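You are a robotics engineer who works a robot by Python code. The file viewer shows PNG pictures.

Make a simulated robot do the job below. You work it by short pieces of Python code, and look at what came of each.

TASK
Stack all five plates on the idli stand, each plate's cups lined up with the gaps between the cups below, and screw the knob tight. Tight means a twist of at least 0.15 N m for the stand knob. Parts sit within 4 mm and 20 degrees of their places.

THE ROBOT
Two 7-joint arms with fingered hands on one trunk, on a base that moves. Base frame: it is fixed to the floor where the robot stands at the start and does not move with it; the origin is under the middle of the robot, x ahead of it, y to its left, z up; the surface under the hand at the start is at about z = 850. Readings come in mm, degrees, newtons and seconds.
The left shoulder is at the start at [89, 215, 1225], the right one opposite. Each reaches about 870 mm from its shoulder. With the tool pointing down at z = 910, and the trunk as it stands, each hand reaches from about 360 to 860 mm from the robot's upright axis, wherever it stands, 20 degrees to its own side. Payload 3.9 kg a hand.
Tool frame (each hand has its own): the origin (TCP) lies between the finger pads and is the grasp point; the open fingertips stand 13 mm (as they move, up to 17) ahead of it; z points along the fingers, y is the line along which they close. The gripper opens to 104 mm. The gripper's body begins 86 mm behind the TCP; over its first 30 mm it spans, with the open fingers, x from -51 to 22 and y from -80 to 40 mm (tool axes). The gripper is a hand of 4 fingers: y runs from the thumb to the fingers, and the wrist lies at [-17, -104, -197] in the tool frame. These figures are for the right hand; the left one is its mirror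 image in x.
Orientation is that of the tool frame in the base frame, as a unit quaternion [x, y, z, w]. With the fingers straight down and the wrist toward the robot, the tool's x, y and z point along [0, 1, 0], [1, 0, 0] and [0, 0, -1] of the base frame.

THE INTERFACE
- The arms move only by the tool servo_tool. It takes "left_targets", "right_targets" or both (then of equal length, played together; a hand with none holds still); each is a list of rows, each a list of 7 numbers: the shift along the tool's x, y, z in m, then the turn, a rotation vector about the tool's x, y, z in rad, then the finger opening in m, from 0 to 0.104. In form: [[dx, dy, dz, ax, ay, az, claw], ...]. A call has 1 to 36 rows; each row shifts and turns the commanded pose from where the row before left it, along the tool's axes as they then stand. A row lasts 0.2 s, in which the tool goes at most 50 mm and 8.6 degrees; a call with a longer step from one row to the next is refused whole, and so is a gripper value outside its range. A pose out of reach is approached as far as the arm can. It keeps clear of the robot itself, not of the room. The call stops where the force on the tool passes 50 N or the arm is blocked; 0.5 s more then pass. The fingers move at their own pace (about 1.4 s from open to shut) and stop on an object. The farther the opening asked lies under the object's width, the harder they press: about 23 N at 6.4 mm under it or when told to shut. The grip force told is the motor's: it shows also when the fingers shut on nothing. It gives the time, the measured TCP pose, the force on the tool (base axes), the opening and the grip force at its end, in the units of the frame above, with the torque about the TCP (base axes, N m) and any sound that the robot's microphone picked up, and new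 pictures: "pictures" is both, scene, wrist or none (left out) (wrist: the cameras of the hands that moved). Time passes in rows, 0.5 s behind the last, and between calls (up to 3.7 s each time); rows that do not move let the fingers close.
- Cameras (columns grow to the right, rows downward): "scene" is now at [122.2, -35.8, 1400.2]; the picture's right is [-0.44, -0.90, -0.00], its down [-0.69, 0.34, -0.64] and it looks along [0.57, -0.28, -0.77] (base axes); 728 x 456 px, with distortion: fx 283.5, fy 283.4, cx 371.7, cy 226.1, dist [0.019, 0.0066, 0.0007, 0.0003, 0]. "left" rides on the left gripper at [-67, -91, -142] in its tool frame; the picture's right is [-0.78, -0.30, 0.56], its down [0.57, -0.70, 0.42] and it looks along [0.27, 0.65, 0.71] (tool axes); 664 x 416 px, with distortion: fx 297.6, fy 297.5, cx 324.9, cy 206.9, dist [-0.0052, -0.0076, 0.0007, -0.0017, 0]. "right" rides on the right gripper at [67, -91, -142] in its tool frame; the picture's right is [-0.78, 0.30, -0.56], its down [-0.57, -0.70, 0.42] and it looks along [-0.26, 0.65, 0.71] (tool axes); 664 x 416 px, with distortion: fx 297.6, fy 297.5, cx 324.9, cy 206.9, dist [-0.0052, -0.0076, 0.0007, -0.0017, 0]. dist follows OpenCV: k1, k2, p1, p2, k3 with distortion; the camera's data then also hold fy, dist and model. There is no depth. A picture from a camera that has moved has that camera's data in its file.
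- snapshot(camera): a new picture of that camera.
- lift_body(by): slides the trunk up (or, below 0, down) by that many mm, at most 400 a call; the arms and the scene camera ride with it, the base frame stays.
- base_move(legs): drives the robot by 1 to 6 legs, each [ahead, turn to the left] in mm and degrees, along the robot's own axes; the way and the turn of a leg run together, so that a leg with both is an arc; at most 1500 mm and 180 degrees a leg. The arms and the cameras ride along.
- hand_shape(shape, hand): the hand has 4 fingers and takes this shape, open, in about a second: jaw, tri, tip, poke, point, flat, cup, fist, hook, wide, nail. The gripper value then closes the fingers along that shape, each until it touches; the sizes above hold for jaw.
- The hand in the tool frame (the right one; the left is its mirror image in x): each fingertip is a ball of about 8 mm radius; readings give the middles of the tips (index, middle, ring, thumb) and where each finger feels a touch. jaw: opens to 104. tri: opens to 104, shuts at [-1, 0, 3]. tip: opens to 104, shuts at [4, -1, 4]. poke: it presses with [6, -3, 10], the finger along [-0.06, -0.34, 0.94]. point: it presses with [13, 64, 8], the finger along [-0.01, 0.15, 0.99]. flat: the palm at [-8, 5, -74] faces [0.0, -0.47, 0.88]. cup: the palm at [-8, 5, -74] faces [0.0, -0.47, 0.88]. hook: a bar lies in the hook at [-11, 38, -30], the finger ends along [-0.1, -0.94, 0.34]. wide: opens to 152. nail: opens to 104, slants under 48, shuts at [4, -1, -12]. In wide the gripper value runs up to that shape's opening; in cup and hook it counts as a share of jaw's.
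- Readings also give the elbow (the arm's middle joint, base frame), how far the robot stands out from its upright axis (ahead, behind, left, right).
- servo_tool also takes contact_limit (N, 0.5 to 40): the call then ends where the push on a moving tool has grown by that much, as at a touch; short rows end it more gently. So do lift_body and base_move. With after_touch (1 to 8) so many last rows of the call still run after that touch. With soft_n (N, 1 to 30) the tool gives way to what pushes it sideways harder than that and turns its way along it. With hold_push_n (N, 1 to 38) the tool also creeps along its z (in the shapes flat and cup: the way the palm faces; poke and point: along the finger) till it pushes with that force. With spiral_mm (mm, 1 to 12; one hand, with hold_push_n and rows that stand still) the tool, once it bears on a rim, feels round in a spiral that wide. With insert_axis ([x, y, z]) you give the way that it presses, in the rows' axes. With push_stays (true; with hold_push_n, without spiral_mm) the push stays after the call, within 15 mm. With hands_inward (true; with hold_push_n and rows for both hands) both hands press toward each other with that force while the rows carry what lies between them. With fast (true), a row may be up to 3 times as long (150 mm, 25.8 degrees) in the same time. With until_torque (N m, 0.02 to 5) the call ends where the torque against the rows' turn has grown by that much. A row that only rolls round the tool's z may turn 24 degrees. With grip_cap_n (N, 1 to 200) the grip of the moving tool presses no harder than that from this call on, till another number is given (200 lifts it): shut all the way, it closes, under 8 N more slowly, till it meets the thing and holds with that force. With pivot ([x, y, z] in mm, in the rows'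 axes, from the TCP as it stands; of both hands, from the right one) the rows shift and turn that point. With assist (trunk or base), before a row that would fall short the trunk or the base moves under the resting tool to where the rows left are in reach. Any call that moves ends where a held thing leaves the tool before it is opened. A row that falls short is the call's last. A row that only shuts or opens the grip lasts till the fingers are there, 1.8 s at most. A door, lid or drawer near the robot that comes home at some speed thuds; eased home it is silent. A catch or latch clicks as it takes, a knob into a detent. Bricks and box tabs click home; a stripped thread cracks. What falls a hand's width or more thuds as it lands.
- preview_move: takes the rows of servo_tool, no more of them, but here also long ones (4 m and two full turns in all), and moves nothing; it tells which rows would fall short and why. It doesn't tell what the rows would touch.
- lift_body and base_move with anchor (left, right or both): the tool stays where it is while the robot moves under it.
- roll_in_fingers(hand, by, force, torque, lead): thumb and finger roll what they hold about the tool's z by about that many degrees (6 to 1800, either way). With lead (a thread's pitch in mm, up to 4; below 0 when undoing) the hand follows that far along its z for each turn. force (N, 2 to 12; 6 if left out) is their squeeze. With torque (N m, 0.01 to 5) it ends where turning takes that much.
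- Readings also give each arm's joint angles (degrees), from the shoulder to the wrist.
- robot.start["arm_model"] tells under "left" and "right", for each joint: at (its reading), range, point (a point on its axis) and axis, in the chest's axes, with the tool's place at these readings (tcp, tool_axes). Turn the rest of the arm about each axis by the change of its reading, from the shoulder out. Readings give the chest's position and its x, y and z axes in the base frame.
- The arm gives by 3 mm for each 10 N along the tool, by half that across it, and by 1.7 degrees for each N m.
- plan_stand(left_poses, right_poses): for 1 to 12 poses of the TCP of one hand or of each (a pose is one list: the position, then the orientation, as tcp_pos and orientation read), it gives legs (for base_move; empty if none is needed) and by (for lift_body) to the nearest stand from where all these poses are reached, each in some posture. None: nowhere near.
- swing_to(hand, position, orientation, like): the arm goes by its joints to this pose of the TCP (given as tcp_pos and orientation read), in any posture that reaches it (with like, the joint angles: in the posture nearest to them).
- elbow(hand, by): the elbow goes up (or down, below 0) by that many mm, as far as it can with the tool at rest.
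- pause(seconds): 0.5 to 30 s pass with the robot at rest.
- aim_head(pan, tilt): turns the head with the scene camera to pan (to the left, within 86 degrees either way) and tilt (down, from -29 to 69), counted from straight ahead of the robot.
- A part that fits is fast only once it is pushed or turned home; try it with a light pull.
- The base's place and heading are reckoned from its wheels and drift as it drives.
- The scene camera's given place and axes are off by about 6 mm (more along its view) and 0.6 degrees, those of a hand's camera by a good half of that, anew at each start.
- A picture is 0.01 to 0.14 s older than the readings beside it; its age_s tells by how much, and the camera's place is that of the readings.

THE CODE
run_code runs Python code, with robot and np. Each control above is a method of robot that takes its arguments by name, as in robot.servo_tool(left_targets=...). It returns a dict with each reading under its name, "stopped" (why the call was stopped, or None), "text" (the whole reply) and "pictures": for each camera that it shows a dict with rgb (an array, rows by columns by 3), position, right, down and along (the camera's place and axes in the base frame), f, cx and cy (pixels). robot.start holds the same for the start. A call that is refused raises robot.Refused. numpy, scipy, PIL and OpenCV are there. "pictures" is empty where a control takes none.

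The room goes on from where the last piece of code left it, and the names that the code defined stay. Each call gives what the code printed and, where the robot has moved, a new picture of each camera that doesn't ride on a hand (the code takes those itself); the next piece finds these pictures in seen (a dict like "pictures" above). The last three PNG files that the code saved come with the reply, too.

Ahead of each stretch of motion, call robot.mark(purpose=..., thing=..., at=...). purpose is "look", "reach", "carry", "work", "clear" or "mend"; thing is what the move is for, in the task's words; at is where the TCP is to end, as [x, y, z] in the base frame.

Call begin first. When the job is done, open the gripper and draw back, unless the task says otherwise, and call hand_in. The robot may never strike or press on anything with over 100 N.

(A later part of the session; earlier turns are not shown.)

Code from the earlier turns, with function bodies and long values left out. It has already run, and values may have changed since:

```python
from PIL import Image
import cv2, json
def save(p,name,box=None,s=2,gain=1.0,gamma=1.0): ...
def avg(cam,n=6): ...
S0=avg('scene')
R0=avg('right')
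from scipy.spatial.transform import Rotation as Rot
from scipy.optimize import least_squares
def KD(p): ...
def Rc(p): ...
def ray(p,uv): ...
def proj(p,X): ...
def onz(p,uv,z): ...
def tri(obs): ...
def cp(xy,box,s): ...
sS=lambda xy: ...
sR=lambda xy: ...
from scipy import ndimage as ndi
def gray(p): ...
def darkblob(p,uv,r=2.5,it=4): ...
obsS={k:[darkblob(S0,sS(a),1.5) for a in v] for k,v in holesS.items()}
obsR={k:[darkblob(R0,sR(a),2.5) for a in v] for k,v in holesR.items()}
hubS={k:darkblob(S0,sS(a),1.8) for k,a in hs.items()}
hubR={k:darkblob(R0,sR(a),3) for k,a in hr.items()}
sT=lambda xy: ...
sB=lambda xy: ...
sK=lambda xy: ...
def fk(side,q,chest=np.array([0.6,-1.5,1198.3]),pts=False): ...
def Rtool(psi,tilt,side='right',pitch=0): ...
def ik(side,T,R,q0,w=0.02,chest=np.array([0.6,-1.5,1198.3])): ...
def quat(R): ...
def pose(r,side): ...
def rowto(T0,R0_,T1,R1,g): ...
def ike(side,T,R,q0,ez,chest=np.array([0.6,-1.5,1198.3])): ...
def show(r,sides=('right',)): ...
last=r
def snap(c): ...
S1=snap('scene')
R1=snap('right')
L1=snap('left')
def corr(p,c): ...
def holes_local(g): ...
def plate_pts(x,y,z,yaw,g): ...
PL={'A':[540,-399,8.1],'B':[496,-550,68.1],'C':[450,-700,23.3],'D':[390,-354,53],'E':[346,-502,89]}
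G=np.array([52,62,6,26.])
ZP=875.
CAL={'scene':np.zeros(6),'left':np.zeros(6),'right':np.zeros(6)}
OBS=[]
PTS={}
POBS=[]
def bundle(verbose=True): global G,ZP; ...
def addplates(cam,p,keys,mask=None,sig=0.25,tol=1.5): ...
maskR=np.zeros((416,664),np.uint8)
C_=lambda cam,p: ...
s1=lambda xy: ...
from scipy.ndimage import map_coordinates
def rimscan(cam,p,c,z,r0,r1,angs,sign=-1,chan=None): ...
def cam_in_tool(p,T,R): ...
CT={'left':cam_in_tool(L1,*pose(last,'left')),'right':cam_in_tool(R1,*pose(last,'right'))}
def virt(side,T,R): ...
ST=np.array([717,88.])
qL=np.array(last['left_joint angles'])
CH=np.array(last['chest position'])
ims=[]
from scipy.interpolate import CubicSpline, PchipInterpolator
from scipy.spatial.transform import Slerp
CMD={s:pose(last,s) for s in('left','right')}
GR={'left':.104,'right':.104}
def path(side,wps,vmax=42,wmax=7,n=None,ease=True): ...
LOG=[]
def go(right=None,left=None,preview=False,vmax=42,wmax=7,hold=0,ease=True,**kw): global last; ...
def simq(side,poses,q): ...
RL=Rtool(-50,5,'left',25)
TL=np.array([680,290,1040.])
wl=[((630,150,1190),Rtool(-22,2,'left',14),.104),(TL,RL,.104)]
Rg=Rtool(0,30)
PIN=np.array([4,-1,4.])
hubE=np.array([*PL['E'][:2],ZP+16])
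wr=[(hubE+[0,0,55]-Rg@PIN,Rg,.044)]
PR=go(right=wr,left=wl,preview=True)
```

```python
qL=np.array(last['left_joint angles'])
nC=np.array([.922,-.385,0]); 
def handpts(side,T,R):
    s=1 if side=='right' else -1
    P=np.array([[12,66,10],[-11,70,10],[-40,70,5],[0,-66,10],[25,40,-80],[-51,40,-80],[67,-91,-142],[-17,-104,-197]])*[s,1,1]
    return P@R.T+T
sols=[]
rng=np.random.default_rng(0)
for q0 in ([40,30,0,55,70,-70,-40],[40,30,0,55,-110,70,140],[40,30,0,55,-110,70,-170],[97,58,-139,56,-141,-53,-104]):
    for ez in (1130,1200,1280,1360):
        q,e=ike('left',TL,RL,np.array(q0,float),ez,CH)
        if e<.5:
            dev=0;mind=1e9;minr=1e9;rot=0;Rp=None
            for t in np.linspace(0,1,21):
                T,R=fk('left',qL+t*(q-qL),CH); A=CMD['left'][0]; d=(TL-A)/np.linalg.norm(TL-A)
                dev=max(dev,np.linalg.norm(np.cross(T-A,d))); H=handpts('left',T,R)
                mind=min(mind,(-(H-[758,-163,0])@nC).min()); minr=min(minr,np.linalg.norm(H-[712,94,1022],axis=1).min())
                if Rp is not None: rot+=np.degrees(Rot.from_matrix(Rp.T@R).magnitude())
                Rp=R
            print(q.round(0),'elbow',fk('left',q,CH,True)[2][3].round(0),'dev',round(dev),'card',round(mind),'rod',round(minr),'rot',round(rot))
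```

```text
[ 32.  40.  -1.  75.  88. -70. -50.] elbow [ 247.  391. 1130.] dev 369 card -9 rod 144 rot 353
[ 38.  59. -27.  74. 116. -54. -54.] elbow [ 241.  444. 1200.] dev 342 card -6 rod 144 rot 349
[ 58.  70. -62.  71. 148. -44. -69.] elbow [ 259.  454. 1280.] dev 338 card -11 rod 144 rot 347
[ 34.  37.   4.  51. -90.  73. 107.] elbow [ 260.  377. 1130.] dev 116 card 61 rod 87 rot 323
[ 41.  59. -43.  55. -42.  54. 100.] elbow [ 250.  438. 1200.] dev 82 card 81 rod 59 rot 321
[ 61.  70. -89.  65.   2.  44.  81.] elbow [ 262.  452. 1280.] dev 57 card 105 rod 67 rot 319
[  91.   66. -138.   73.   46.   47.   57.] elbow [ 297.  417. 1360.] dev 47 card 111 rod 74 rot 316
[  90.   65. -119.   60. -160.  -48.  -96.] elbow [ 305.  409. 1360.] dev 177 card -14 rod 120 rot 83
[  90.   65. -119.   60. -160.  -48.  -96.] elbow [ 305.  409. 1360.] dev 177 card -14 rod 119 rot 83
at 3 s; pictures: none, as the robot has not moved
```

```python
ST=np.array([712,94.])
maskL=maskR[:,::-1].copy()
maskL=np.roll(maskL,-7,1)
dL=cv2.distanceTransform(np.pad(1-maskL,1).astype(np.uint8),cv2.DIST_L2,3)[1:-1,1:-1]
tg=np.array([[*ST,z] for z in (856,940,1022,1065)]+[[ST[0]+75*np.cos(a),ST[1]+75*np.sin(a),1035] for a in np.arange(0,6.28,.785)])
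Tl0,Rl0=CMD['left']
def cost(q,verbose=False):
    T,R,P=fk('left',q,CH,True); v=virt('left',T,R); c=v['position']; uv=proj(v,tg)
    m=np.array([map_coordinates(dL,[[np.clip(u[1],0,415)],[np.clip(u[0],0,663)]],order=1)[0]-max(0,-u[0],-u[1],u[0]-663,u[1]-415) for u in uv])
    d=c[:2]-ST; dist=np.linalg.norm(d); az=np.degrees(np.arctan2(d[1],d[0])); el=np.degrees(np.arctan2(c[2]-1030,dist))
    H=handpts('left',T,R); cl=np.linalg.norm(H[:,:2]-ST,axis=1).min(); card=(-(H-[758,-163,0])@nC).min()
    rot=np.degrees(Rot.from_matrix(Rl0.T@R).magnitude())
    h=lambda x:max(0,x)
    res=np.r_[np.clip(18-m,0,None)*.5,h(dist-270)*.1,h(az-112)*.5,h(75-az)*.5,h(el-28)*.6,h(15-el)*.6,h(135-cl)*.5,h(70-card)*.5,h(930-H[:,2].min())*.5,rot*.03,(q-qL)*.01]
    if verbose: print(q.round(0),'T',T.round(0),'cam',c.round(0),'dist',round(dist),'az',round(az),'el',round(el),'clear',round(cl),'card',round(card),'rot',round(rot),'m',m.min().round(0),'elbow',P[3].round(0),'cost',(res**2).sum().round(1))
    return res
lo=np.array([-50,-10,-138,25,-150,22,-160.]);hi=np.array([160,130,138,135,150,105,160.])
best=[]
for q0 in ([95,75,-110,85,-80,35,-150],[90,60,-90,70,-90,40,-140],[100,60,-130,70,-40,30,-150],[70,60,-60,70,-100,50,-155]):
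    s=least_squares(cost,np.array(q0,float),bounds=(lo,hi),diff_step=1e-3); cost(s.x,True); best.append((s.cost,s.x))
qb=min(best,key=lambda a:a[0])[1]; TL,RL=fk('left',qb,CH); print(RL)
```

```text
[  71.   81. -103.   81.  -32.   39. -152.] T [ 592.  272. 1013.] cam [ 593.  328. 1186.] dist 262 az 117 el 31 clear 194 card 272 rot 66 m 17.0 elbow [ 232.  471. 1330.] cost 14.0
[  62.   76.  -90.   75.  -38.   41. -137.] T [ 620.  257. 1002.] cam [ 624.  328. 1170.] dist 250 az 111 el 29 clear 179 card 247 rot 78 m 18.0 elbow [ 243.  466. 1296.] cost 6.9
[  86.   68. -122.   76.  -22.   36. -152.] T [621. 218. 996.] cam [ 630.  265. 1172.] dist 189 az 116 el 37 clear 134 card 226 rot 64 m 16.0 elbow [ 290.  427. 1347.] cost 37.2
[  46.   68.  -61.   64.  -55.   54. -154.] T [622. 270. 996.] cam [ 618.  328. 1169.] dist 252 az 112 el 29 clear 177 card 238 rot 61 m 18.0 elbow [ 242.  457. 1238.] cost 4.7
[[-0.56  0.8  -0.22]
 [ 0.58  0.18 -0.79]
 [-0.59 -0.57 -0.57]]
at 3 s; pictures: none, as the robot has not moved
```

```python
u,_,vt=np.linalg.svd(RL);RL=u@vt
Rm=Slerp([0,1],Rot.from_matrix(np.array([Rl0,RL])))(.55).as_matrix()
wl=[((605,150,1160),Rm,.104),(TL,RL,.104)]
PR=go(right=wr,left=wl,preview=True)
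for (T,R),(q,e,el) in zip(PR['left'][1],simq('left',PR['left'][1],qL)):
    H=handpts('left',T,R); print(T.round(0),q.round(0),round(e,1),el.round(0),'rod',np.linalg.norm(H-[712,94,1022],axis=1).min().round(0),'card',(-(H-[758,-163,0])@nC).min().round(0))
```

```text
13 every row is in reach
left fingertips at the last pose, as now bent (base frame): [[677.0, 272.0, 968.0], [665.0, 285.0, 954.0], [652.0, 302.0, 942.0], [575.0, 259.0, 1030.0]]
right fingertips at the last pose, as now bent (base frame): [[402.0, -496.0, 947.0], [341.0, -538.0, 973.0], [337.0, -558.0, 971.0], [284.0, -507.0, 943.0]]
[ 600.  -66. 1231.] [ 112.   39.  -88.   77.  -94.   72. -114.] 0.0 [ 347.  261. 1449.] rod 238.0 card 118.0
[ 600.  -33. 1228.] [ 110.   46.  -87.   82.  -93.   70. -114.] 0.0 [ 341.  295. 1444.] rod 217.0 card 131.0
[ 601.    9. 1220.] [ 106.   54.  -87.   86.  -91.   67. -115.] 0.0 [ 329.  338. 1433.] rod 190.0 card 147.0
[ 602.   49. 1208.] [ 102.   61.  -86.   89.  -88.   64. -117.] 0.0 [ 313.  373. 1420.] rod 169.0 card 163.0
[ 603.   86. 1193.] [  98.   67.  -86.   91.  -84.   61. -120.] 0.0 [ 296.  402. 1406.] rod 152.0 card 177.0
[ 604.  120. 1177.] [  93.   72.  -85.   91.  -80.   58. -123.] 0.0 [ 279.  424. 1393.] rod 139.0 card 190.0
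[ 605.  151. 1160.] [  88.   76.  -85.   90.  -74.   55. -128.] 0.0 [ 265.  441. 1380.] rod 133.0 card 202.0
[ 607.  179. 1138.] [  82.   79.  -85.   88.  -69.   52. -133.] 0.0 [ 254.  453. 1366.] rod 129.0 card 212.0
[ 610.  205. 1110.] [  76.   79.  -84.   85.  -62.   50. -138.] 0.0 [ 247.  460. 1349.] rod 130.0 card 221.0
[ 613.  229. 1077.] [  70.   79.  -83.   81.  -55.   48. -145.] 0.0 [ 244.  465. 1328.] rod 140.0 card 228.0
[ 617.  250. 1039.] [  63.   76.  -82.   75.  -48.   47. -152.] 0.0 [ 245.  464. 1303.] rod 159.0 card 234.0
[ 621.  264. 1011.] [  58.   73.  -80.   69.  -43.   48. -156.] 0.0 [ 248.  461. 1281.] rod 177.0 card 237.0
[622. 270. 996.] [  56.   71.  -80.   66.  -41.   48. -159.] 0.0 [ 250.  458. 1270.] rod 187.0 card 238.0
at 3 s; pictures: scene
```

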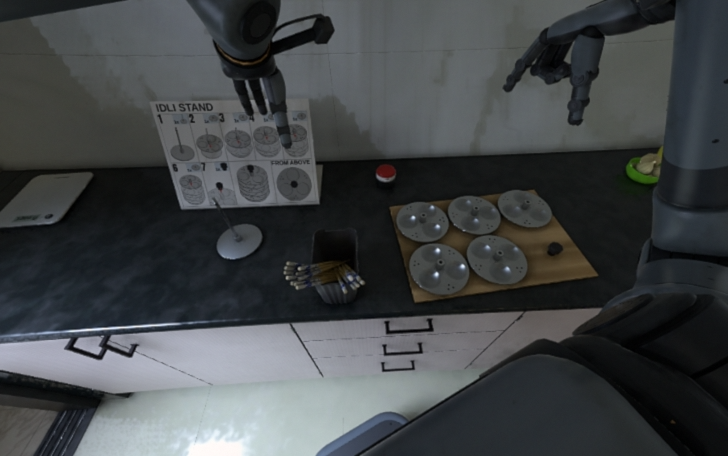

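```python
robot.mark(purpose='reach',thing='first plate',at=[float(x) for x in (hubE-Rg@PIN).round()])
r=go(right=wr,left=wl)
R2=snap('right');L2=snap('left');S2=snap('scene')
save(R2,'r.png',s=2,gamma=.8);save(L2,'l.png',s=2,gamma=.8)
```

```text
right meas-cmd [ 0.02  0.61 -1.43] [ 0.33 -0.22  0.19]
left meas-cmd [ 1.81 -0.03  1.38] [ 0.02 -0.44 -0.1 ]
t 5.8 stopped None
  right tcp_pos [345.1, -506.9, 942.7]
  right orientation [0.681, 0.684, 0.186, -0.184]
  right force [-0.2, 0.2, -0.5]
  right moment [0.04, -0.02, 0.01]
  right grip_width 44.0
  right grasp_force 0.0
  right fingertips [[8.9, 27.5, 4.6], [-11.3, -2.8, -45.6], [-30.5, -6.8, -54.0], [0.7, -32.0, 2.6]]
  right joint angles [-21.7, 30.9, 42.0, 105.6, 80.6, -84.3, -17.3]
  right elbow [-20.1, -387.3, 1071.0]
  left tcp_pos [624.0, 270.3, 997.6]
  left orientation [0.458, 0.759, -0.446, 0.124]
  left force [0.2, 0.5, 0.6]
  left moment [0.01, -0.02, 0.01]
  left grip_width 103.8
  left grasp_force 0.0
  left fingertips [[-11.1, 59.4, 3.1], [10.6, 59.5, 4.7], [35.1, 59.5, -0.4], [-0.7, -59.6, 1.6]]
  left joint angles [57.1, 71.4, -81.3, 66.1, -39.6, 47.9, -159.5]
  left elbow [251.5, 457.9, 1273.5]
  left joints allow a turn about the tool's z of : [10.0, -70.0]
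  right joints allow a turn about the tool's z of : [180.0, -150.0]
  robot x, y, heading : [-2.5, 0.3, 0.2]
  chest position : [-0.1, -1.1, 1294.6]
at 6 s; pictures: scene, r.png, l.png
```

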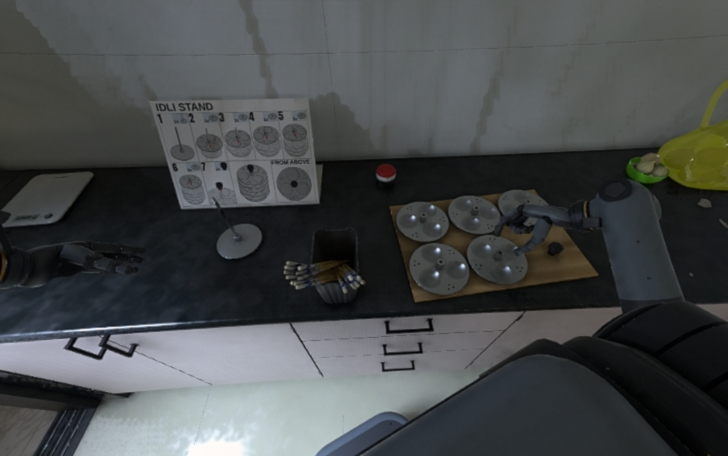

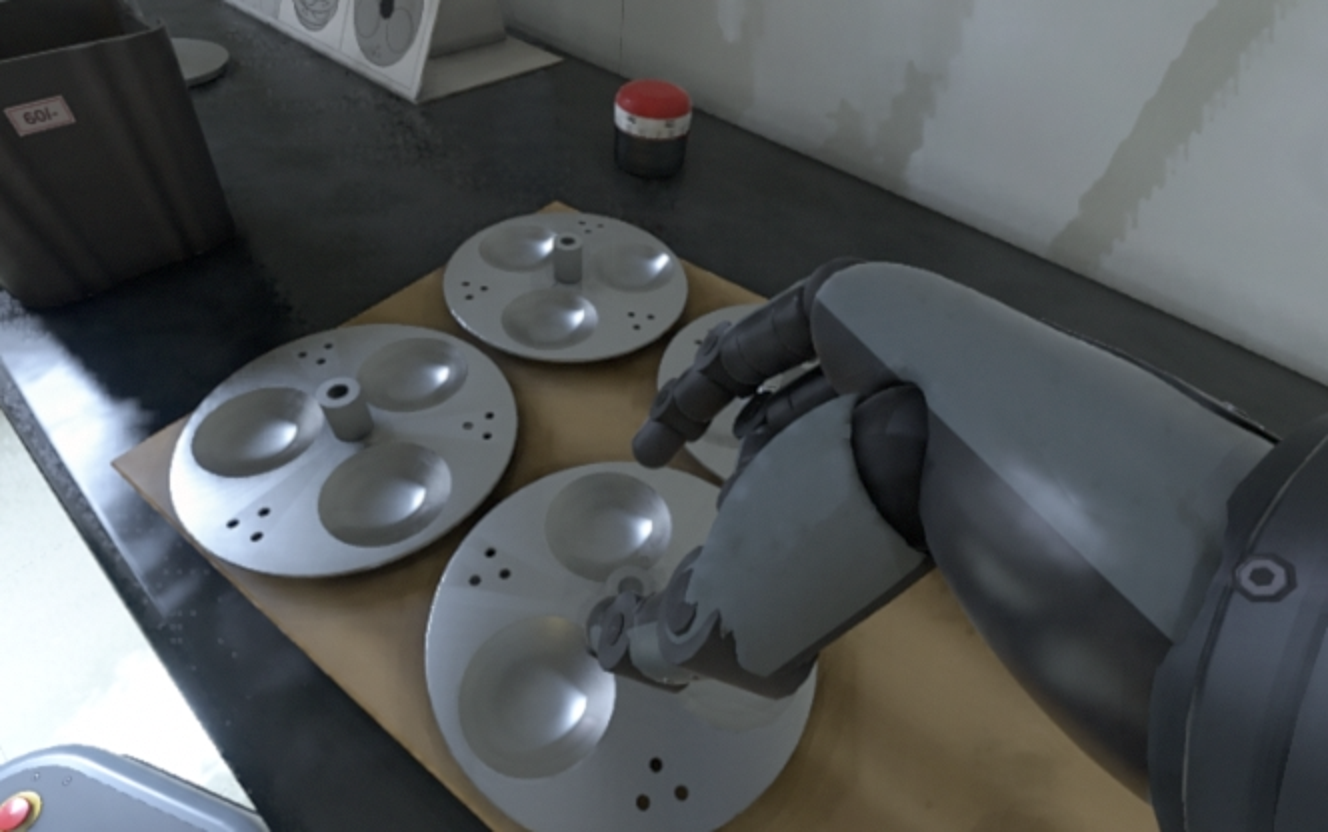

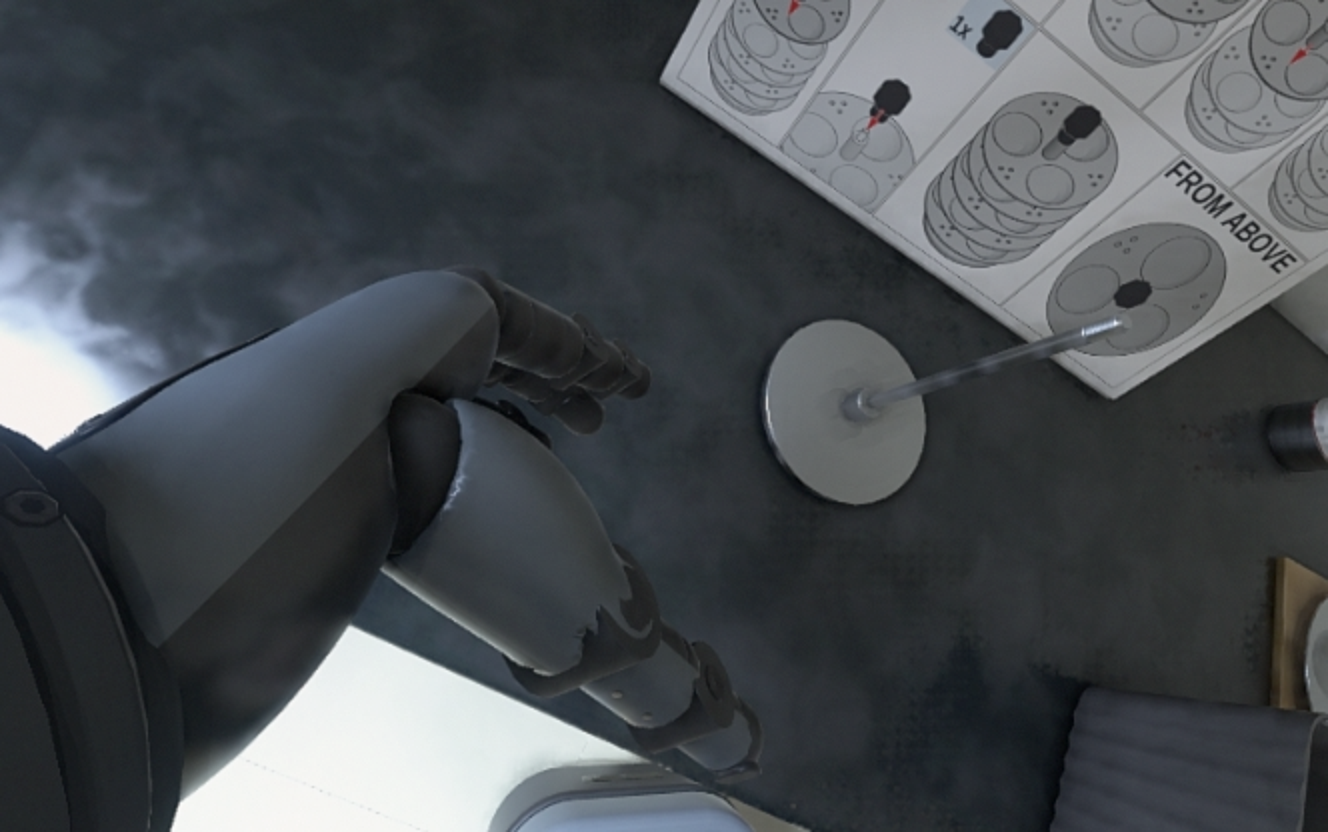

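```python
for s,p in (('right',R2),('left',L2)):
    a,b=cam_in_tool(p,*pose(r,s)); print(s,a,CT[s][0],np.degrees(Rot.from_matrix(b@CT[s][1].T).as_rotvec()))
def overlay(cam,p,keys,name,box=None,s=2,extra=None,gamma=.8):
    q=C_(cam,p); a=np.asarray(p['rgb']).astype(np.float32); a=(255*(a/255)**gamma).astype(np.uint8)
    box=box or (0,0,a.shape[1],a.shape[0]); im=np.array(Image.fromarray(a).crop(box).resize((int((box[2]-box[0])*s),int((box[3]-box[1])*s)),Image.BICUBIC))
    X=[plate_pts(PL[k][0],PL[k][1],ZP,PL[k][2],G) for k in keys]+([np.atleast_2d(extra)] if extra is not None else [])
    for uv in proj(q,np.vstack(X)):
        c=((uv+.5-box[:2])*s-.5)
        if np.abs(c).max()<5000: cv2.circle(im,(int(round(c[0]*8)),int(round(c[1]*8))),10,(255,0,0),-1,cv2.LINE_AA,3)
    Image.fromarray(im).save(name)
man={'E':[(490,552),(475,580),(504,573),(656,765),(643,802),(682,793)],'D':[(327,346),(303,355),(321,360),(490,415),(468,426),(487,436),(264,512),(233,524),(257,536)],'A':[(467,283),(484,288),(469,297),(636,314),(651,317),(631,327),(582,223),(600,226),(587,231)]}
for k,v in man.items():
    b=np.array([darkblob(R2,cp(a,(0,0),2),{'E':4.5,'D':3.5,'A':2.2}[k]) for a in v])
    pr=proj(C_('right',R2),plate_pts(PL[k][0],PL[k][1],ZP,PL[k][2],G))[:9]
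    off=np.median([uv-pr[np.linalg.norm(pr-uv,axis=1).argmin()] for uv in b],0); print(k,off)
    for uv in b: OBS.append(('right',R2,k,int(np.linalg.norm(pr+off-uv,axis=1).argmin()),uv,.25))
OBS.append(('right',R2,'D',9,darkblob(R2,cp((339,391),(0,0),2),6),.4));OBS.append(('right',R2,'A',9,darkblob(R2,cp((568,241),(0,0),2),4),.4))
bundle()
T,R=pose(r,'right'); ft=np.array(r['right_fingertips'])@R.T+T
overlay('right',R2,'ADE','r.png',(60,90,460,416),3.3,extra=ft[[0,3]])
save(L2,'l.png',(370,130,600,270),6,gamma=.8)
```

```text
right [  67.16  -90.35 -142.89] [  66.5   -90.7  -141.92] [-0.04 -0.07  0.16]
left [ -66.72  -91.7  -142.14] [ -66.7   -91.   -142.64] [0.19 0.05 0.13]
E [ 0.88 -0.83]
D [ 0.52 -0.67]
A [ 0.32 -0.23]
rms 0.4623607330896871 n 468
scene [-0.97 -5.28 -0.16 -0.72 -0.35 -0.28] +- [1.87 2.3  2.35 0.09 0.13 0.15]
left [-0. -0. -0.  0.  0.  0.] +- [2.1  2.1  3.6  0.24 0.24 0.24]
right [-0.83  1.24  0.51 -0.26 -0.43 -0.07] +- [1.85 1.98 2.06 0.08 0.13 0.14]
A [ 538.04 -396.67    8.14] +- [2.81 1.64 0.19]
B [ 494.18 -547.68   68.12] +- [2.76 2.03 0.21]
C [ 448.7  -697.84   23.13] +- [2.81 2.46 0.21]
D [ 387.58 -351.73   53.11] +- [2.69 1.36 0.19]
E [ 345.1  -502.42   90.07] +- [2.67 1.75 0.18]
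G [51.92 61.88  5.99 24.77] ZP 871.8840727629548 [0.19 0.21 0.04 0.29 1.26]
at 6 s; pictures: r.png, l.png
```

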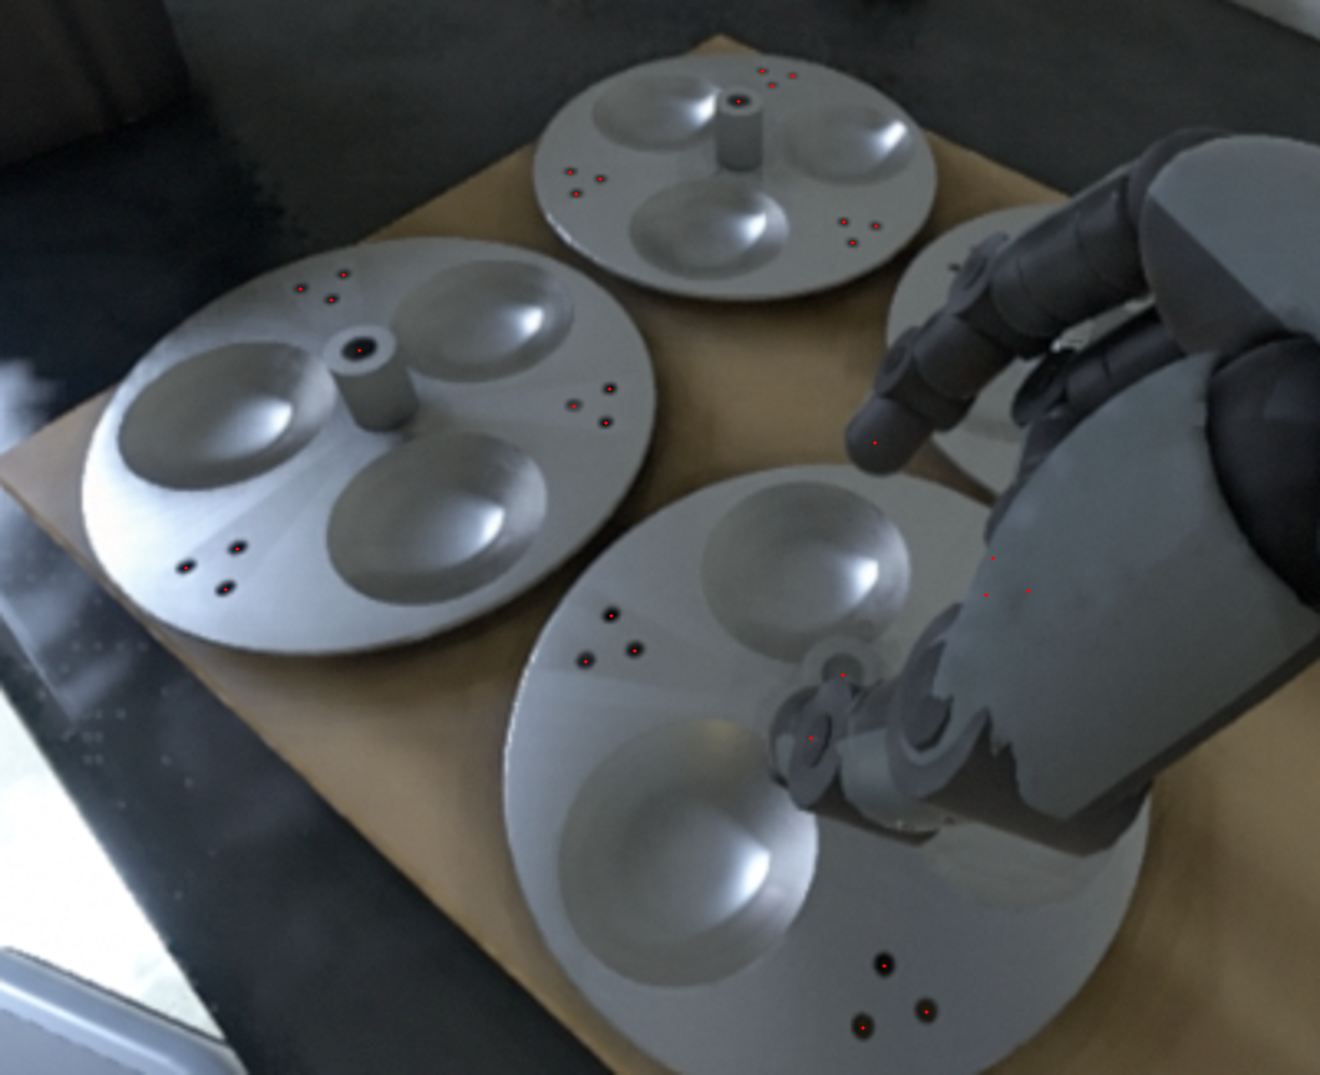

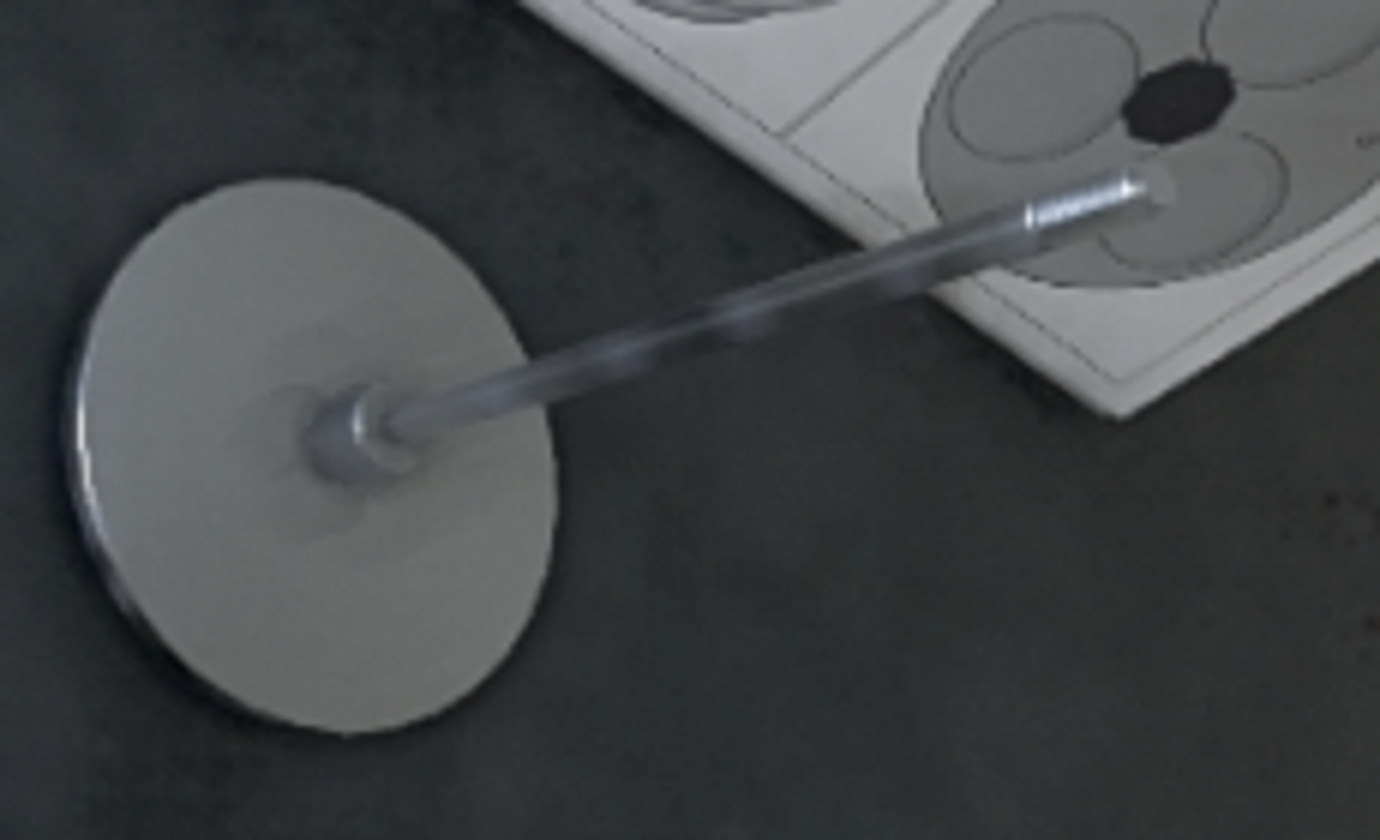

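```python
CT['right']=(np.array([67,-90.5,-141.9]),CT['right'][1])
def tool_from_cam(p,side='right'):
    R=Rc(p)@CT[side][1].T; return np.array(p['position'])-R@CT[side][0],R
def resync(p,r,side='right',k=1.0):
    T1,R1=tool_from_cam(p,side);T2,R2_=pose(r,side)
    T=(T1+T2)/2; R=Rot.from_matrix(np.array([R1,R2_])).mean().as_matrix()
    dT=T-CMD[side][0]; dr=Rot.from_matrix(R@CMD[side][1].T).as_rotvec()
    print('resync',dT,np.degrees(dr),' cam-read',T1-T2)
    CMD[side]=(CMD[side][0]+k*dT,Rot.from_rotvec(k*dr).as_matrix()@CMD[side][1])
resync(R2,r)
PIN=np.array([4,-1.6,3.7]); PITCH=-4;TILT=30
def Rgr(psi): return Rtool(psi,TILT,'right',PITCH)
def hub(k,h=15): return np.array([PL[k][0],PL[k][1],ZP+h])
Rg=Rgr(0); Tg=hub('E')-Rg@PIN
r=go(right=[(Tg+[0,0,22],Rg,.040),(Tg,Rg,.036)],vmax=22)
R3=snap('right')
r=robot.servo_tool(right_targets=[[0,0,0,0,0,0,0.0]],grip_cap_n=14,pictures='none'); GR['right']=0.; last=r; show(r); print(r['text'][-700:])
R4=snap('right')
T,R=pose(r,'right'); ft=np.array(r['right_fingertips'])@R.T+T; print(ft)
overlay('right',R3,'DE','a.png',(180,150,480,416),4)
overlay('right',R4,'DE','r.png',(180,150,480,416),4,extra=ft[[0,3]])
```

```text
resync [ 0.05  0.21 -1.01] [ 0.3  -0.2   0.11]  cam-read [ 0.07 -0.81  0.85]
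right meas-cmd [-0.68 -0.06  1.03] [-0.08  0.24  0.13]
t 7.3 stopped None
  right tcp_pos [346.1, -507.8, 889.0]
  right orientation [0.689, 0.677, 0.157, -0.208]
  right force [-0.8, -1.0, -0.3]
  right moment [0.02, -0.06, -0.05]
  right grip_width 35.2
  right grasp_force 0.1
  right fingertips [[9.6, 25.0, 4.4], [-11.1, -3.3, -45.7], [-30.5, -6.8, -54.0], [0.4, -26.3, 3.9]]
  right joint angles [-20.0, 31.1, 36.6, 98.6, 76.5, -81.8, -19.9]
  right elbow [-12.0, -384.0, 1068.5]
  right joints allow a turn about the tool's z of : [190.0, -90.0]
  robot x, y, heading : [-2.5, 0.3, 0.2]
  chest position : [0.2, -1.0, 1294.6]
t 8.8 stopped None
  right tcp_pos [346.6, -508.1, 889.5]
  right orientation [0.689, 0.677, 0.157, -0.208]
  right force [-0.4, 1.0, 0.5]
  right moment [0.01, 0.02, 0.03]
  right grip_width 12.8
  right grasp_force 13.9
  right fingertips [[7.3, 12.9, 3.4], [-11.2, -3.4, -48.0], [-30.4, -6.3, -56.1], [-0.5, -13.4, 2.8]]
  right joint angles [-19.9, 31.2, 36.6, 98.6, 76.5, -81.8, -19.8]
  right elbow [-12.0, -384.0, 1068.5]
  left_mean force : [-0.1, -0.11, -0.02]
  right_mean force : [0.04, 0.01, 0.08]
  right_touch : [[6.4, 7.6, 4.0], None, None, [0.6, -6.8, 2.4]]
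  right joints allow a turn about the tool's z of : [190.0, -90.0]
  robot x, y, heading : [-2.5, 0.3, 0.2]
  chest position : [0.1, -1.1, 1294.6]
[0.04, 0.01, 0.08]
right_moment: [0.01, 0.02, 0.03]
right_grip_width: 12.8
right_grasp_force: 13.9
right_shape: tip
right_fingertips: [[7.3, 12.9, 3.4], [-11.2, -3.4, -48.0], [-30.4, -6.3, -56.1], [-0.5, -13.4, 2.8]]
right_touch: [[6.4, 7.6, 4.0], -, -, [0.6, -6.8, 2.4]]
right_joint angles: [-19.9, 31.2, 36.6, 98.6, 76.5, -81.8, -19.8]
right_elbow: [-12.0, -384.0, 1068.5]
right joints allow a turn about the tool's z of: [190.0, -90.0]
trunk travel left (down, up): [-750.0, 190.0]
robot x, y, heading: [-2.5, 0.3, 0.2]
stands out: [694.0, 235.0, 533.0, 678.0]
chest position: [0.1, -1.1, 1294.6]
chest axes: [[1.0, 0.0, -0.0001], [0.0, 1.0, 0.0], [0.0001, 0.0, 1.0]]
head pan, tilt: [-26.3, 50.5]
[[ 359.5  -500.05  889.24]
 [ 345.95 -541.75  925.67]
 [ 342.91 -562.44  923.33]
 [ 333.04 -507.17  887.82]]
at 9 s; pictures: scene, a.png, r.png
```

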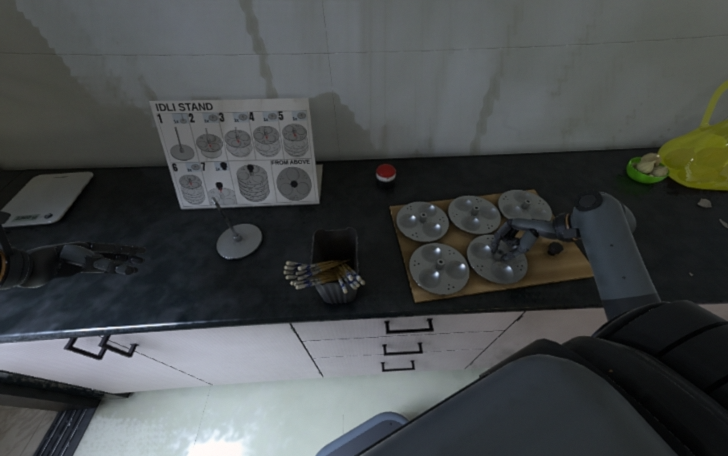

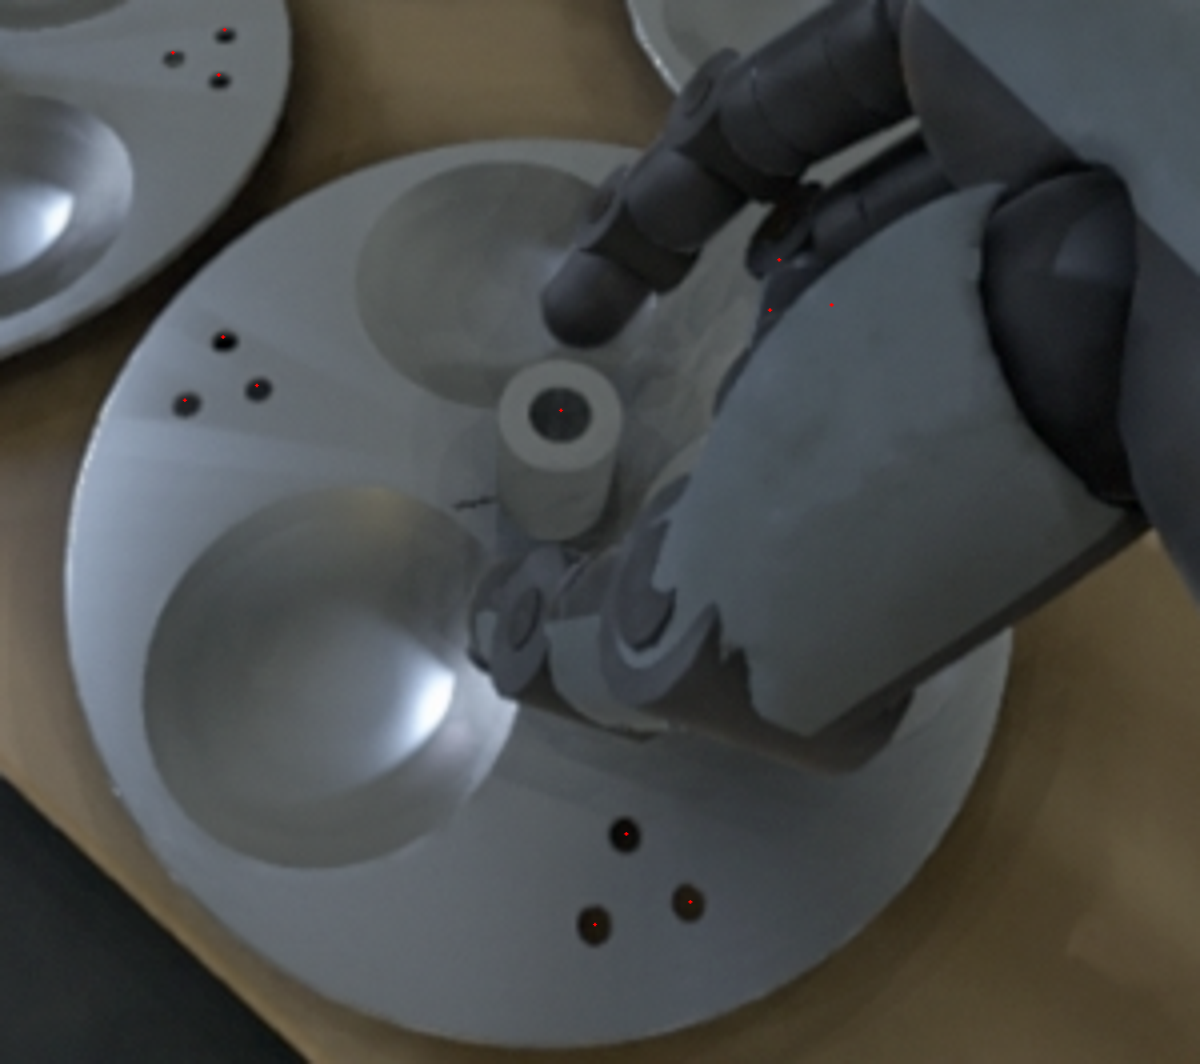

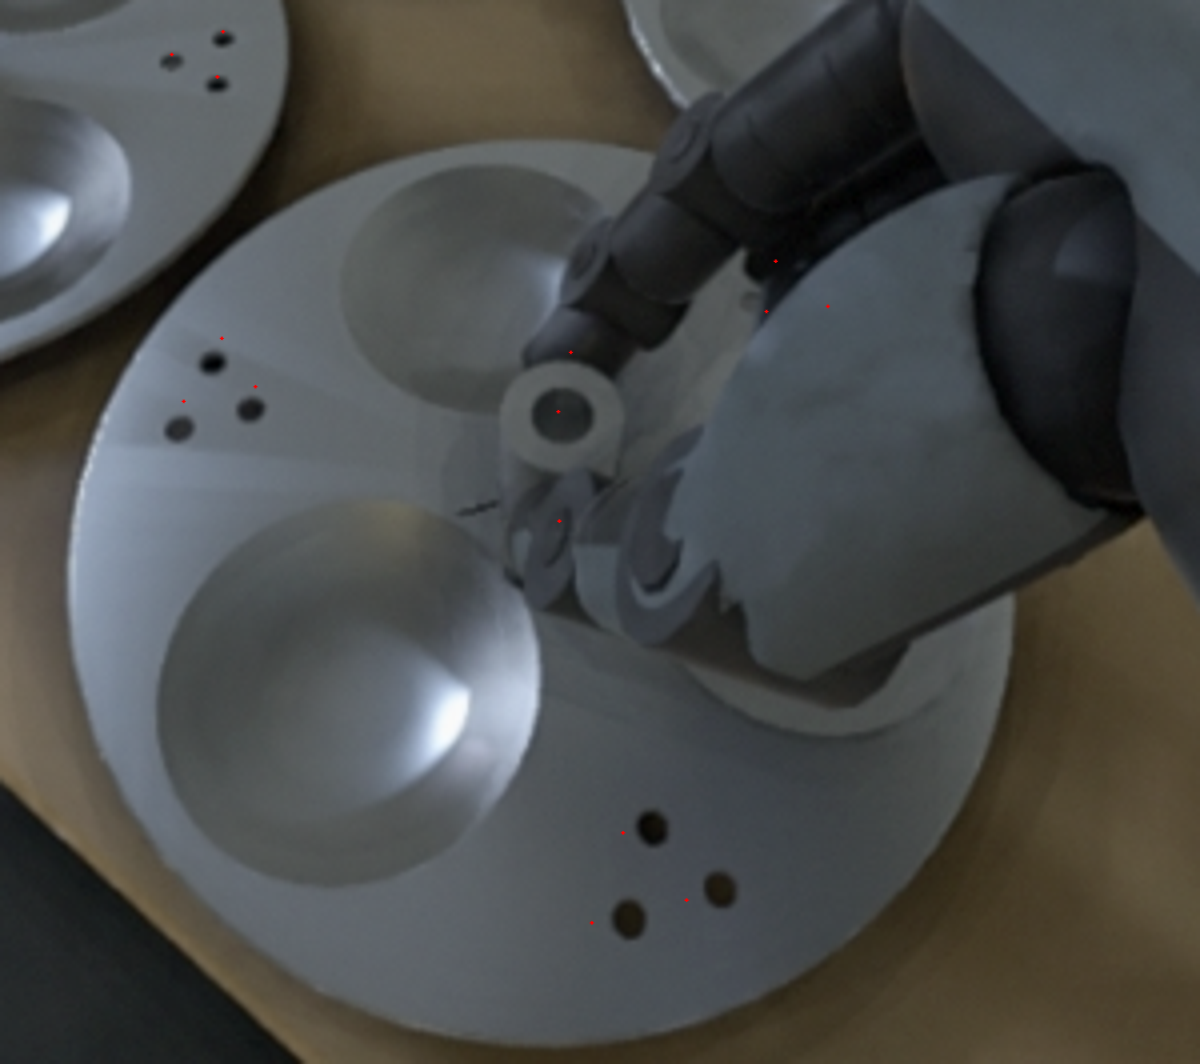

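```python
G0=np.array([52,62,6,G[3]*52/G[0]])
def fitplate(q,x0,Rp0,use=None,hubw=1.0,mask=None,tol=4,verbose=True,it=2):
    """q: corrected picture; x0,Rp0: initial centre/rotation. returns centre,R,obs"""
    HL=holes_local(G0); x,Rp=np.array(x0,float),Rp0; g=gray(q)
    for _ in range(it):
        X=HL@Rp.T+x; pr=proj(q,X); ob=[]
        for i in (use if use is not None else range(10)):
            uv=pr[i]; dep=(X[i]-q['position'])@q['along']
            if not(7<uv[0]<g.shape[1]-8 and 7<uv[1]<g.shape[0]-8): continue
            if mask is not None and mask[int(uv[1]),int(uv[0])]: continue
            rad=(2.2 if i<9 else 4.5)*q['f']/dep+.8
            b=blob(q,uv,rad,tol)
            if b is not None: ob.append((i,b))
        idx=[i for i,_ in ob];U=np.array([b for _,b in ob]); w=np.array([1 if i<9 else hubw for i in idx])[:,None]
        def f(p): return ((proj(q,HL[idx]@(Rot.from_rotvec(p[3:]).as_matrix()@Rp).T+p[:3])-U)*w).ravel()
        s=least_squares(f,np.r_[x,0,0,0],loss='soft_l1',f_scale=.3,x_scale=[1,1,1,.02,.02,.02]); x=s.x[:3];Rp=Rot.from_rotvec(s.x[3:]).as_matrix()@Rp; tol=2
    if verbose: print('plate',x,'axis tilt deg',np.degrees(Rp[:2,2]),'yaw',round(yawof(Rp),1),'pts',idx,'rms',s.fun.std().round(2))
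    return x,Rp,ob
def yawof(Rp): return np.degrees(np.arctan2(Rp[1,0],Rp[0,0]))%120
def blob(p,uv,rad,tol):
    # dark or bright disc near uv
    a=np.asarray(p['rgb'],np.float32); R=int(np.ceil(rad+tol+4)); x0,y0=int(round(uv[0])),int(round(uv[1]))
    yy,xx=np.mgrid[y0-R:y0+R+1,x0-R:x0+R+1]; w=a[np.clip(yy,0,a.shape[0]-1),np.clip(xx,0,a.shape[1]-1)].mean(2)
    dog=ndi.gaussian_filter(w,rad*.55)-ndi.gaussian_filter(w,rad*1.1); dog[np.hypot(xx-uv[0],yy-uv[1])>tol+.5]=0
    j=np.abs(dog).argmax() if dog.max()>-1.5*dog.min() else dog.argmin(); sgn=np.sign(dog.flat[j])
    if abs(dog.flat[j])<1.0: return None
    u,v=float(xx.flat[j]),float(yy.flat[j])
    for i in range(5):
        d=np.hypot(xx-u,yy-v); ring=(d>rad+.3)&(d<rad+1.9)
        A=np.c_[np.ones(ring.sum()),xx[ring]-u,yy[ring]-v]; c=np.linalg.lstsq(A,w[ring],rcond=None)[0]
        e=sgn*(w-(c[0]+c[1]*(xx-u)+c[2]*(yy-v))); m=np.percentile(e[d<=max(1,rad*.6)],50)
        if m<=0: return None
        ww=np.clip((e-.2*m)/(.6*m),0,1)*np.clip(rad+1-d,0,1)
        if ww.sum()<=0: return None
        u,v=(ww*xx).sum()/ww.sum(),(ww*yy).sum()/ww.sum()
    return np.array([u,v]) if np.hypot(u-uv[0],v-uv[1])<tol+1 else None
maskG=np.zeros((416,664),np.uint8)
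cv2.fillPoly(maskG,[np.array([(322,226),(345,170),(420,125),(664,200),(664,416),(565,416),(465,285),(395,332),(335,308),(305,300),(305,272),(340,265),(340,240)])],1)
Rz=lambda a:Rot.from_euler('z',a,degrees=True).as_matrix()
print(addplates('right',R3,'ADE',maskG|maskR,tol=2)); bundle(False); print(CAL['right'],PL,ZP,G)
x,Rp,ob=fitplate(C_('right',R3),hub('E',0),Rz(PL['E'][2]),mask=maskG)
x,Rp,ob=fitplate(C_('right',R4),hub('E',0),Rz(PL['E'][2]+4),mask=maskG)
def inhand(p,x,Rp):
    T,R=tool_from_cam(p); return R.T@(x-T),R.T@Rp
IH=inhand(R4,x,Rp); print(IH)
Rpl=Rgr(-10)
wr=[(CMD['right'][0]+[2,0,35],CMD['right'][1],0),((420,-440,1020),Rgr(-3),0),((570,-210,1085),Rgr(-8),0),((672,-30,1075),Rpl,0)]
PR=go(right=wr,preview=True)
TIPS=np.array([[437,-17,1060],[356,-92,1040],[362,-130,1035],[398,-17,1045]])
def segd(a,b,P): 
    t=np.clip((P-a)@(b-a)/((b-a)@(b-a)),0,1); return np.linalg.norm(a+t[:,None]*(b-a)-P,axis=1).min()
def armclear(q,ch=None):
    P=fk('right',q,CH if ch is None else ch,True)[2]; return min(segd(P[1],P[3],TIPS),segd(P[3],P[5],TIPS))
for (T,R),(q,e,el) in zip(PR['right'][1],simq('right',PR['right'][1],np.array(last['right_joint angles']))): print(T.round(0),q.round(0),round(e,1),el.round(0),round(armclear(q)))
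```

```text
20
[-0.78  2.65 -1.43 -0.22 -0.45 -0.1 ] {'A': [np.float64(536.6215378715988), np.float64(-396.7087497336304), np.float64(8.19093705930328)], 'B': [np.float64(492.7613998566634), np.float64(-548.2439783085064), np.float64(68.17309942477259)], 'C': [np.float64(447.267720788131), np.float64(-698.9227585896831), np.float64(23.186876920650526)], 'D': [np.float64(385.62483459331395), np.float64(-351.74241934220584), np.float64(53.15914535804141)], 'E': [np.float64(343.15811747534724), np.float64(-503.0021114152669), np.float64(90.10970815174919)]} 871.0760304573167 [52.08 62.07  6.   24.89]
plate [ 343.15 -502.97  870.77] axis tilt deg [0.06 0.17] yaw 90.1 pts [0, 1, 2, 3, 4, 5, 9] rms 0.06
plate [ 343.19 -503.64  871.08] axis tilt deg [0.4  0.11] yaw 94.1 pts [0, 1, 2, 3, 4, 5, 9] rms 0.04
(array([-4.36, -0.12, 17.86]), array([[ 0.86, -0.1 ,  0.5 ],
       [-0.07, -1.  , -0.07],
       [ 0.5 ,  0.02, -0.86]]))
18 every row is in reach
right fingertips at the last pose, as now bent (base frame): [[687.0, -24.0, 1071.0], [666.0, -63.0, 1108.0], [659.0, -82.0, 1106.0], [659.0, -27.0, 1070.0]]
[ 347. -508.  903.] [-20.  32.  37. 100.  77. -83. -18.] 0.0 [ -10. -387. 1069.] 401
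[ 350. -507.  931.] [-20.  33.  39. 103.  78. -85. -15.] 0.0 [ -11. -392. 1073.] 402
[ 366. -494.  965.] [-20.  34.  39. 109.  78. -86.  -8.] 0.0 [  -7. -396. 1075.] 402
[ 391. -470.  995.] [-18.  35.  38. 113.  76. -86.  -0.] 0.0 [   4. -400. 1075.] 399
[ 417. -444. 1018.] [-15.  35.  35. 117.  73. -86.   7.] 0.0 [  19. -403. 1074.] 395
[ 438. -418. 1033.] [-12.  36.  31. 120.  70. -85.  13.] 0.0 [  33. -404. 1072.] 390
[ 460. -387. 1047.] [ -9.  36.  27. 122.  67. -85.  19.] 0.0 [  50. -405. 1070.] 371
[ 482. -354. 1059.] [ -5.  36.  22. 124.  62. -85.  26.] 0.0 [  70. -404. 1069.] 349
[ 505. -319. 1070.] [ -1.  36.  16. 125.  58. -84.  32.] 0.0 [  94. -401. 1067.] 325
[ 527. -283. 1078.] [  4.  36.   9. 125.  53. -84.  38.] 0.0 [ 119. -395. 1067.] 300
[ 548. -246. 1083.] [  9.  34.   3. 124.  47. -84.  43.] 0.0 [ 146. -385. 1066.] 274
[ 570. -211. 1085.] [ 14.  33.  -3. 122.  42. -84.  47.] 0.0 [ 171. -372. 1067.] 249
[ 590. -176. 1085.] [ 19.  30.  -9. 118.  38. -83.  51.] 0.0 [ 196. -357. 1069.] 225
[ 611. -141. 1084.] [ 24.  27. -13. 114.  34. -82.  54.] 0.0 [ 219. -339. 1072.] 203
[ 631. -105. 1083.] [ 28.  24. -18. 109.  31. -81.  56.] 0.0 [ 241. -319. 1077.] 181
[ 651.  -69. 1080.] [ 33.  21. -22. 103.  27. -79.  59.] 0.0 [ 261. -297. 1084.] 161
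[ 665.  -43. 1077.] [ 36.  18. -24.  98.  25. -78.  61.] 0.0 [ 275. -280. 1090.] 148
[ 672.  -30. 1075.] [ 38.  17. -25.  95.  25. -77.  62.] 0.0 [ 281. -272. 1094.] 142
at 9 s; pictures: scene
```

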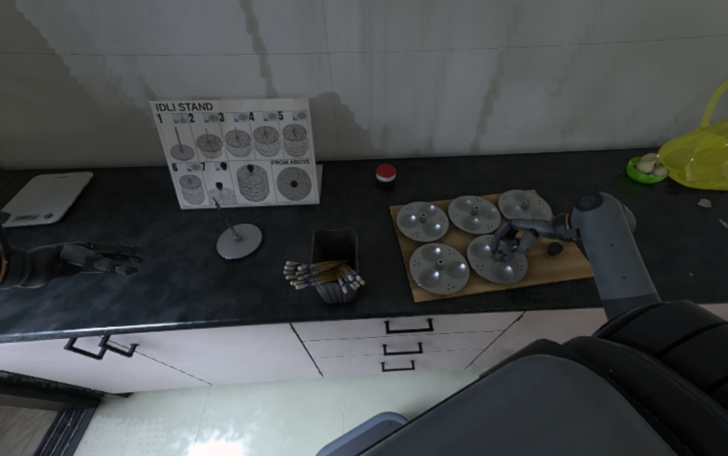

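```python
robot.mark(purpose='carry',thing='first plate',at=[713,89,895])
r=go(right=wr)
print(r.get('right_touch'))
R5=snap('right');L5=snap('left');S5=snap('scene')
T,R=tool_from_cam(R5)
x,Rp,ob=fitplate(C_('right',R5),T+R@IH[0],R@IH[1],mask=maskG,tol=6); IH5=inhand(R5,x,Rp); print(IH5[0]-IH[0],np.degrees(Rot.from_matrix(IH5[1]@IH[1].T).as_rotvec()))
save(R5,'r.png',s=2,gamma=.8);save(L5,'l.png',s=2,gamma=.8)
```

```text
right meas-cmd [ 0.4  0.6 -4.6] [-0.17  0.48  0.28]
t 12.9 stopped None
  right tcp_pos [672.4, -29.4, 1070.4]
  right orientation [0.745, 0.615, 0.172, -0.194]
  right force [0.2, -0.4, -0.7]
  right moment [0.0, 0.02, -0.03]
  right grip_width 13.8
  right grasp_force 13.4
  right fingertips [[7.3, 12.9, 3.4], [-10.6, -1.6, -57.3], [-30.0, -5.2, -63.5], [-1.2, -12.2, 1.5]]
  right joint angles [38.1, 18.3, -26.6, 94.8, 25.7, -75.8, 62.5]
  right elbow [282.3, -276.1, 1100.0]
  right_touch : [[6.9, 8.2, 3.1], None, None, [1.1, -7.8, 1.5]]
  right joints allow a turn about the tool's z of : [110.0, -120.0]
  robot x, y, heading : [-2.5, 0.3, 0.2]
  chest position : [-0.7, -1.6, 1298.0]
[[6.9, 8.2, 3.1], None, None, [1.1, -7.8, 1.5]]
plate [ 671.35  -24.89 1054.62] axis tilt deg [-1.33  0.76] yaw 88.9 pts [0, 1, 2, 3, 4, 5, 9] rms 0.24
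[-0.26  0.97 -0.63] [ 0.49 -0.62 -5.04]
at 13 s; pictures: scene, r.png, l.png
```

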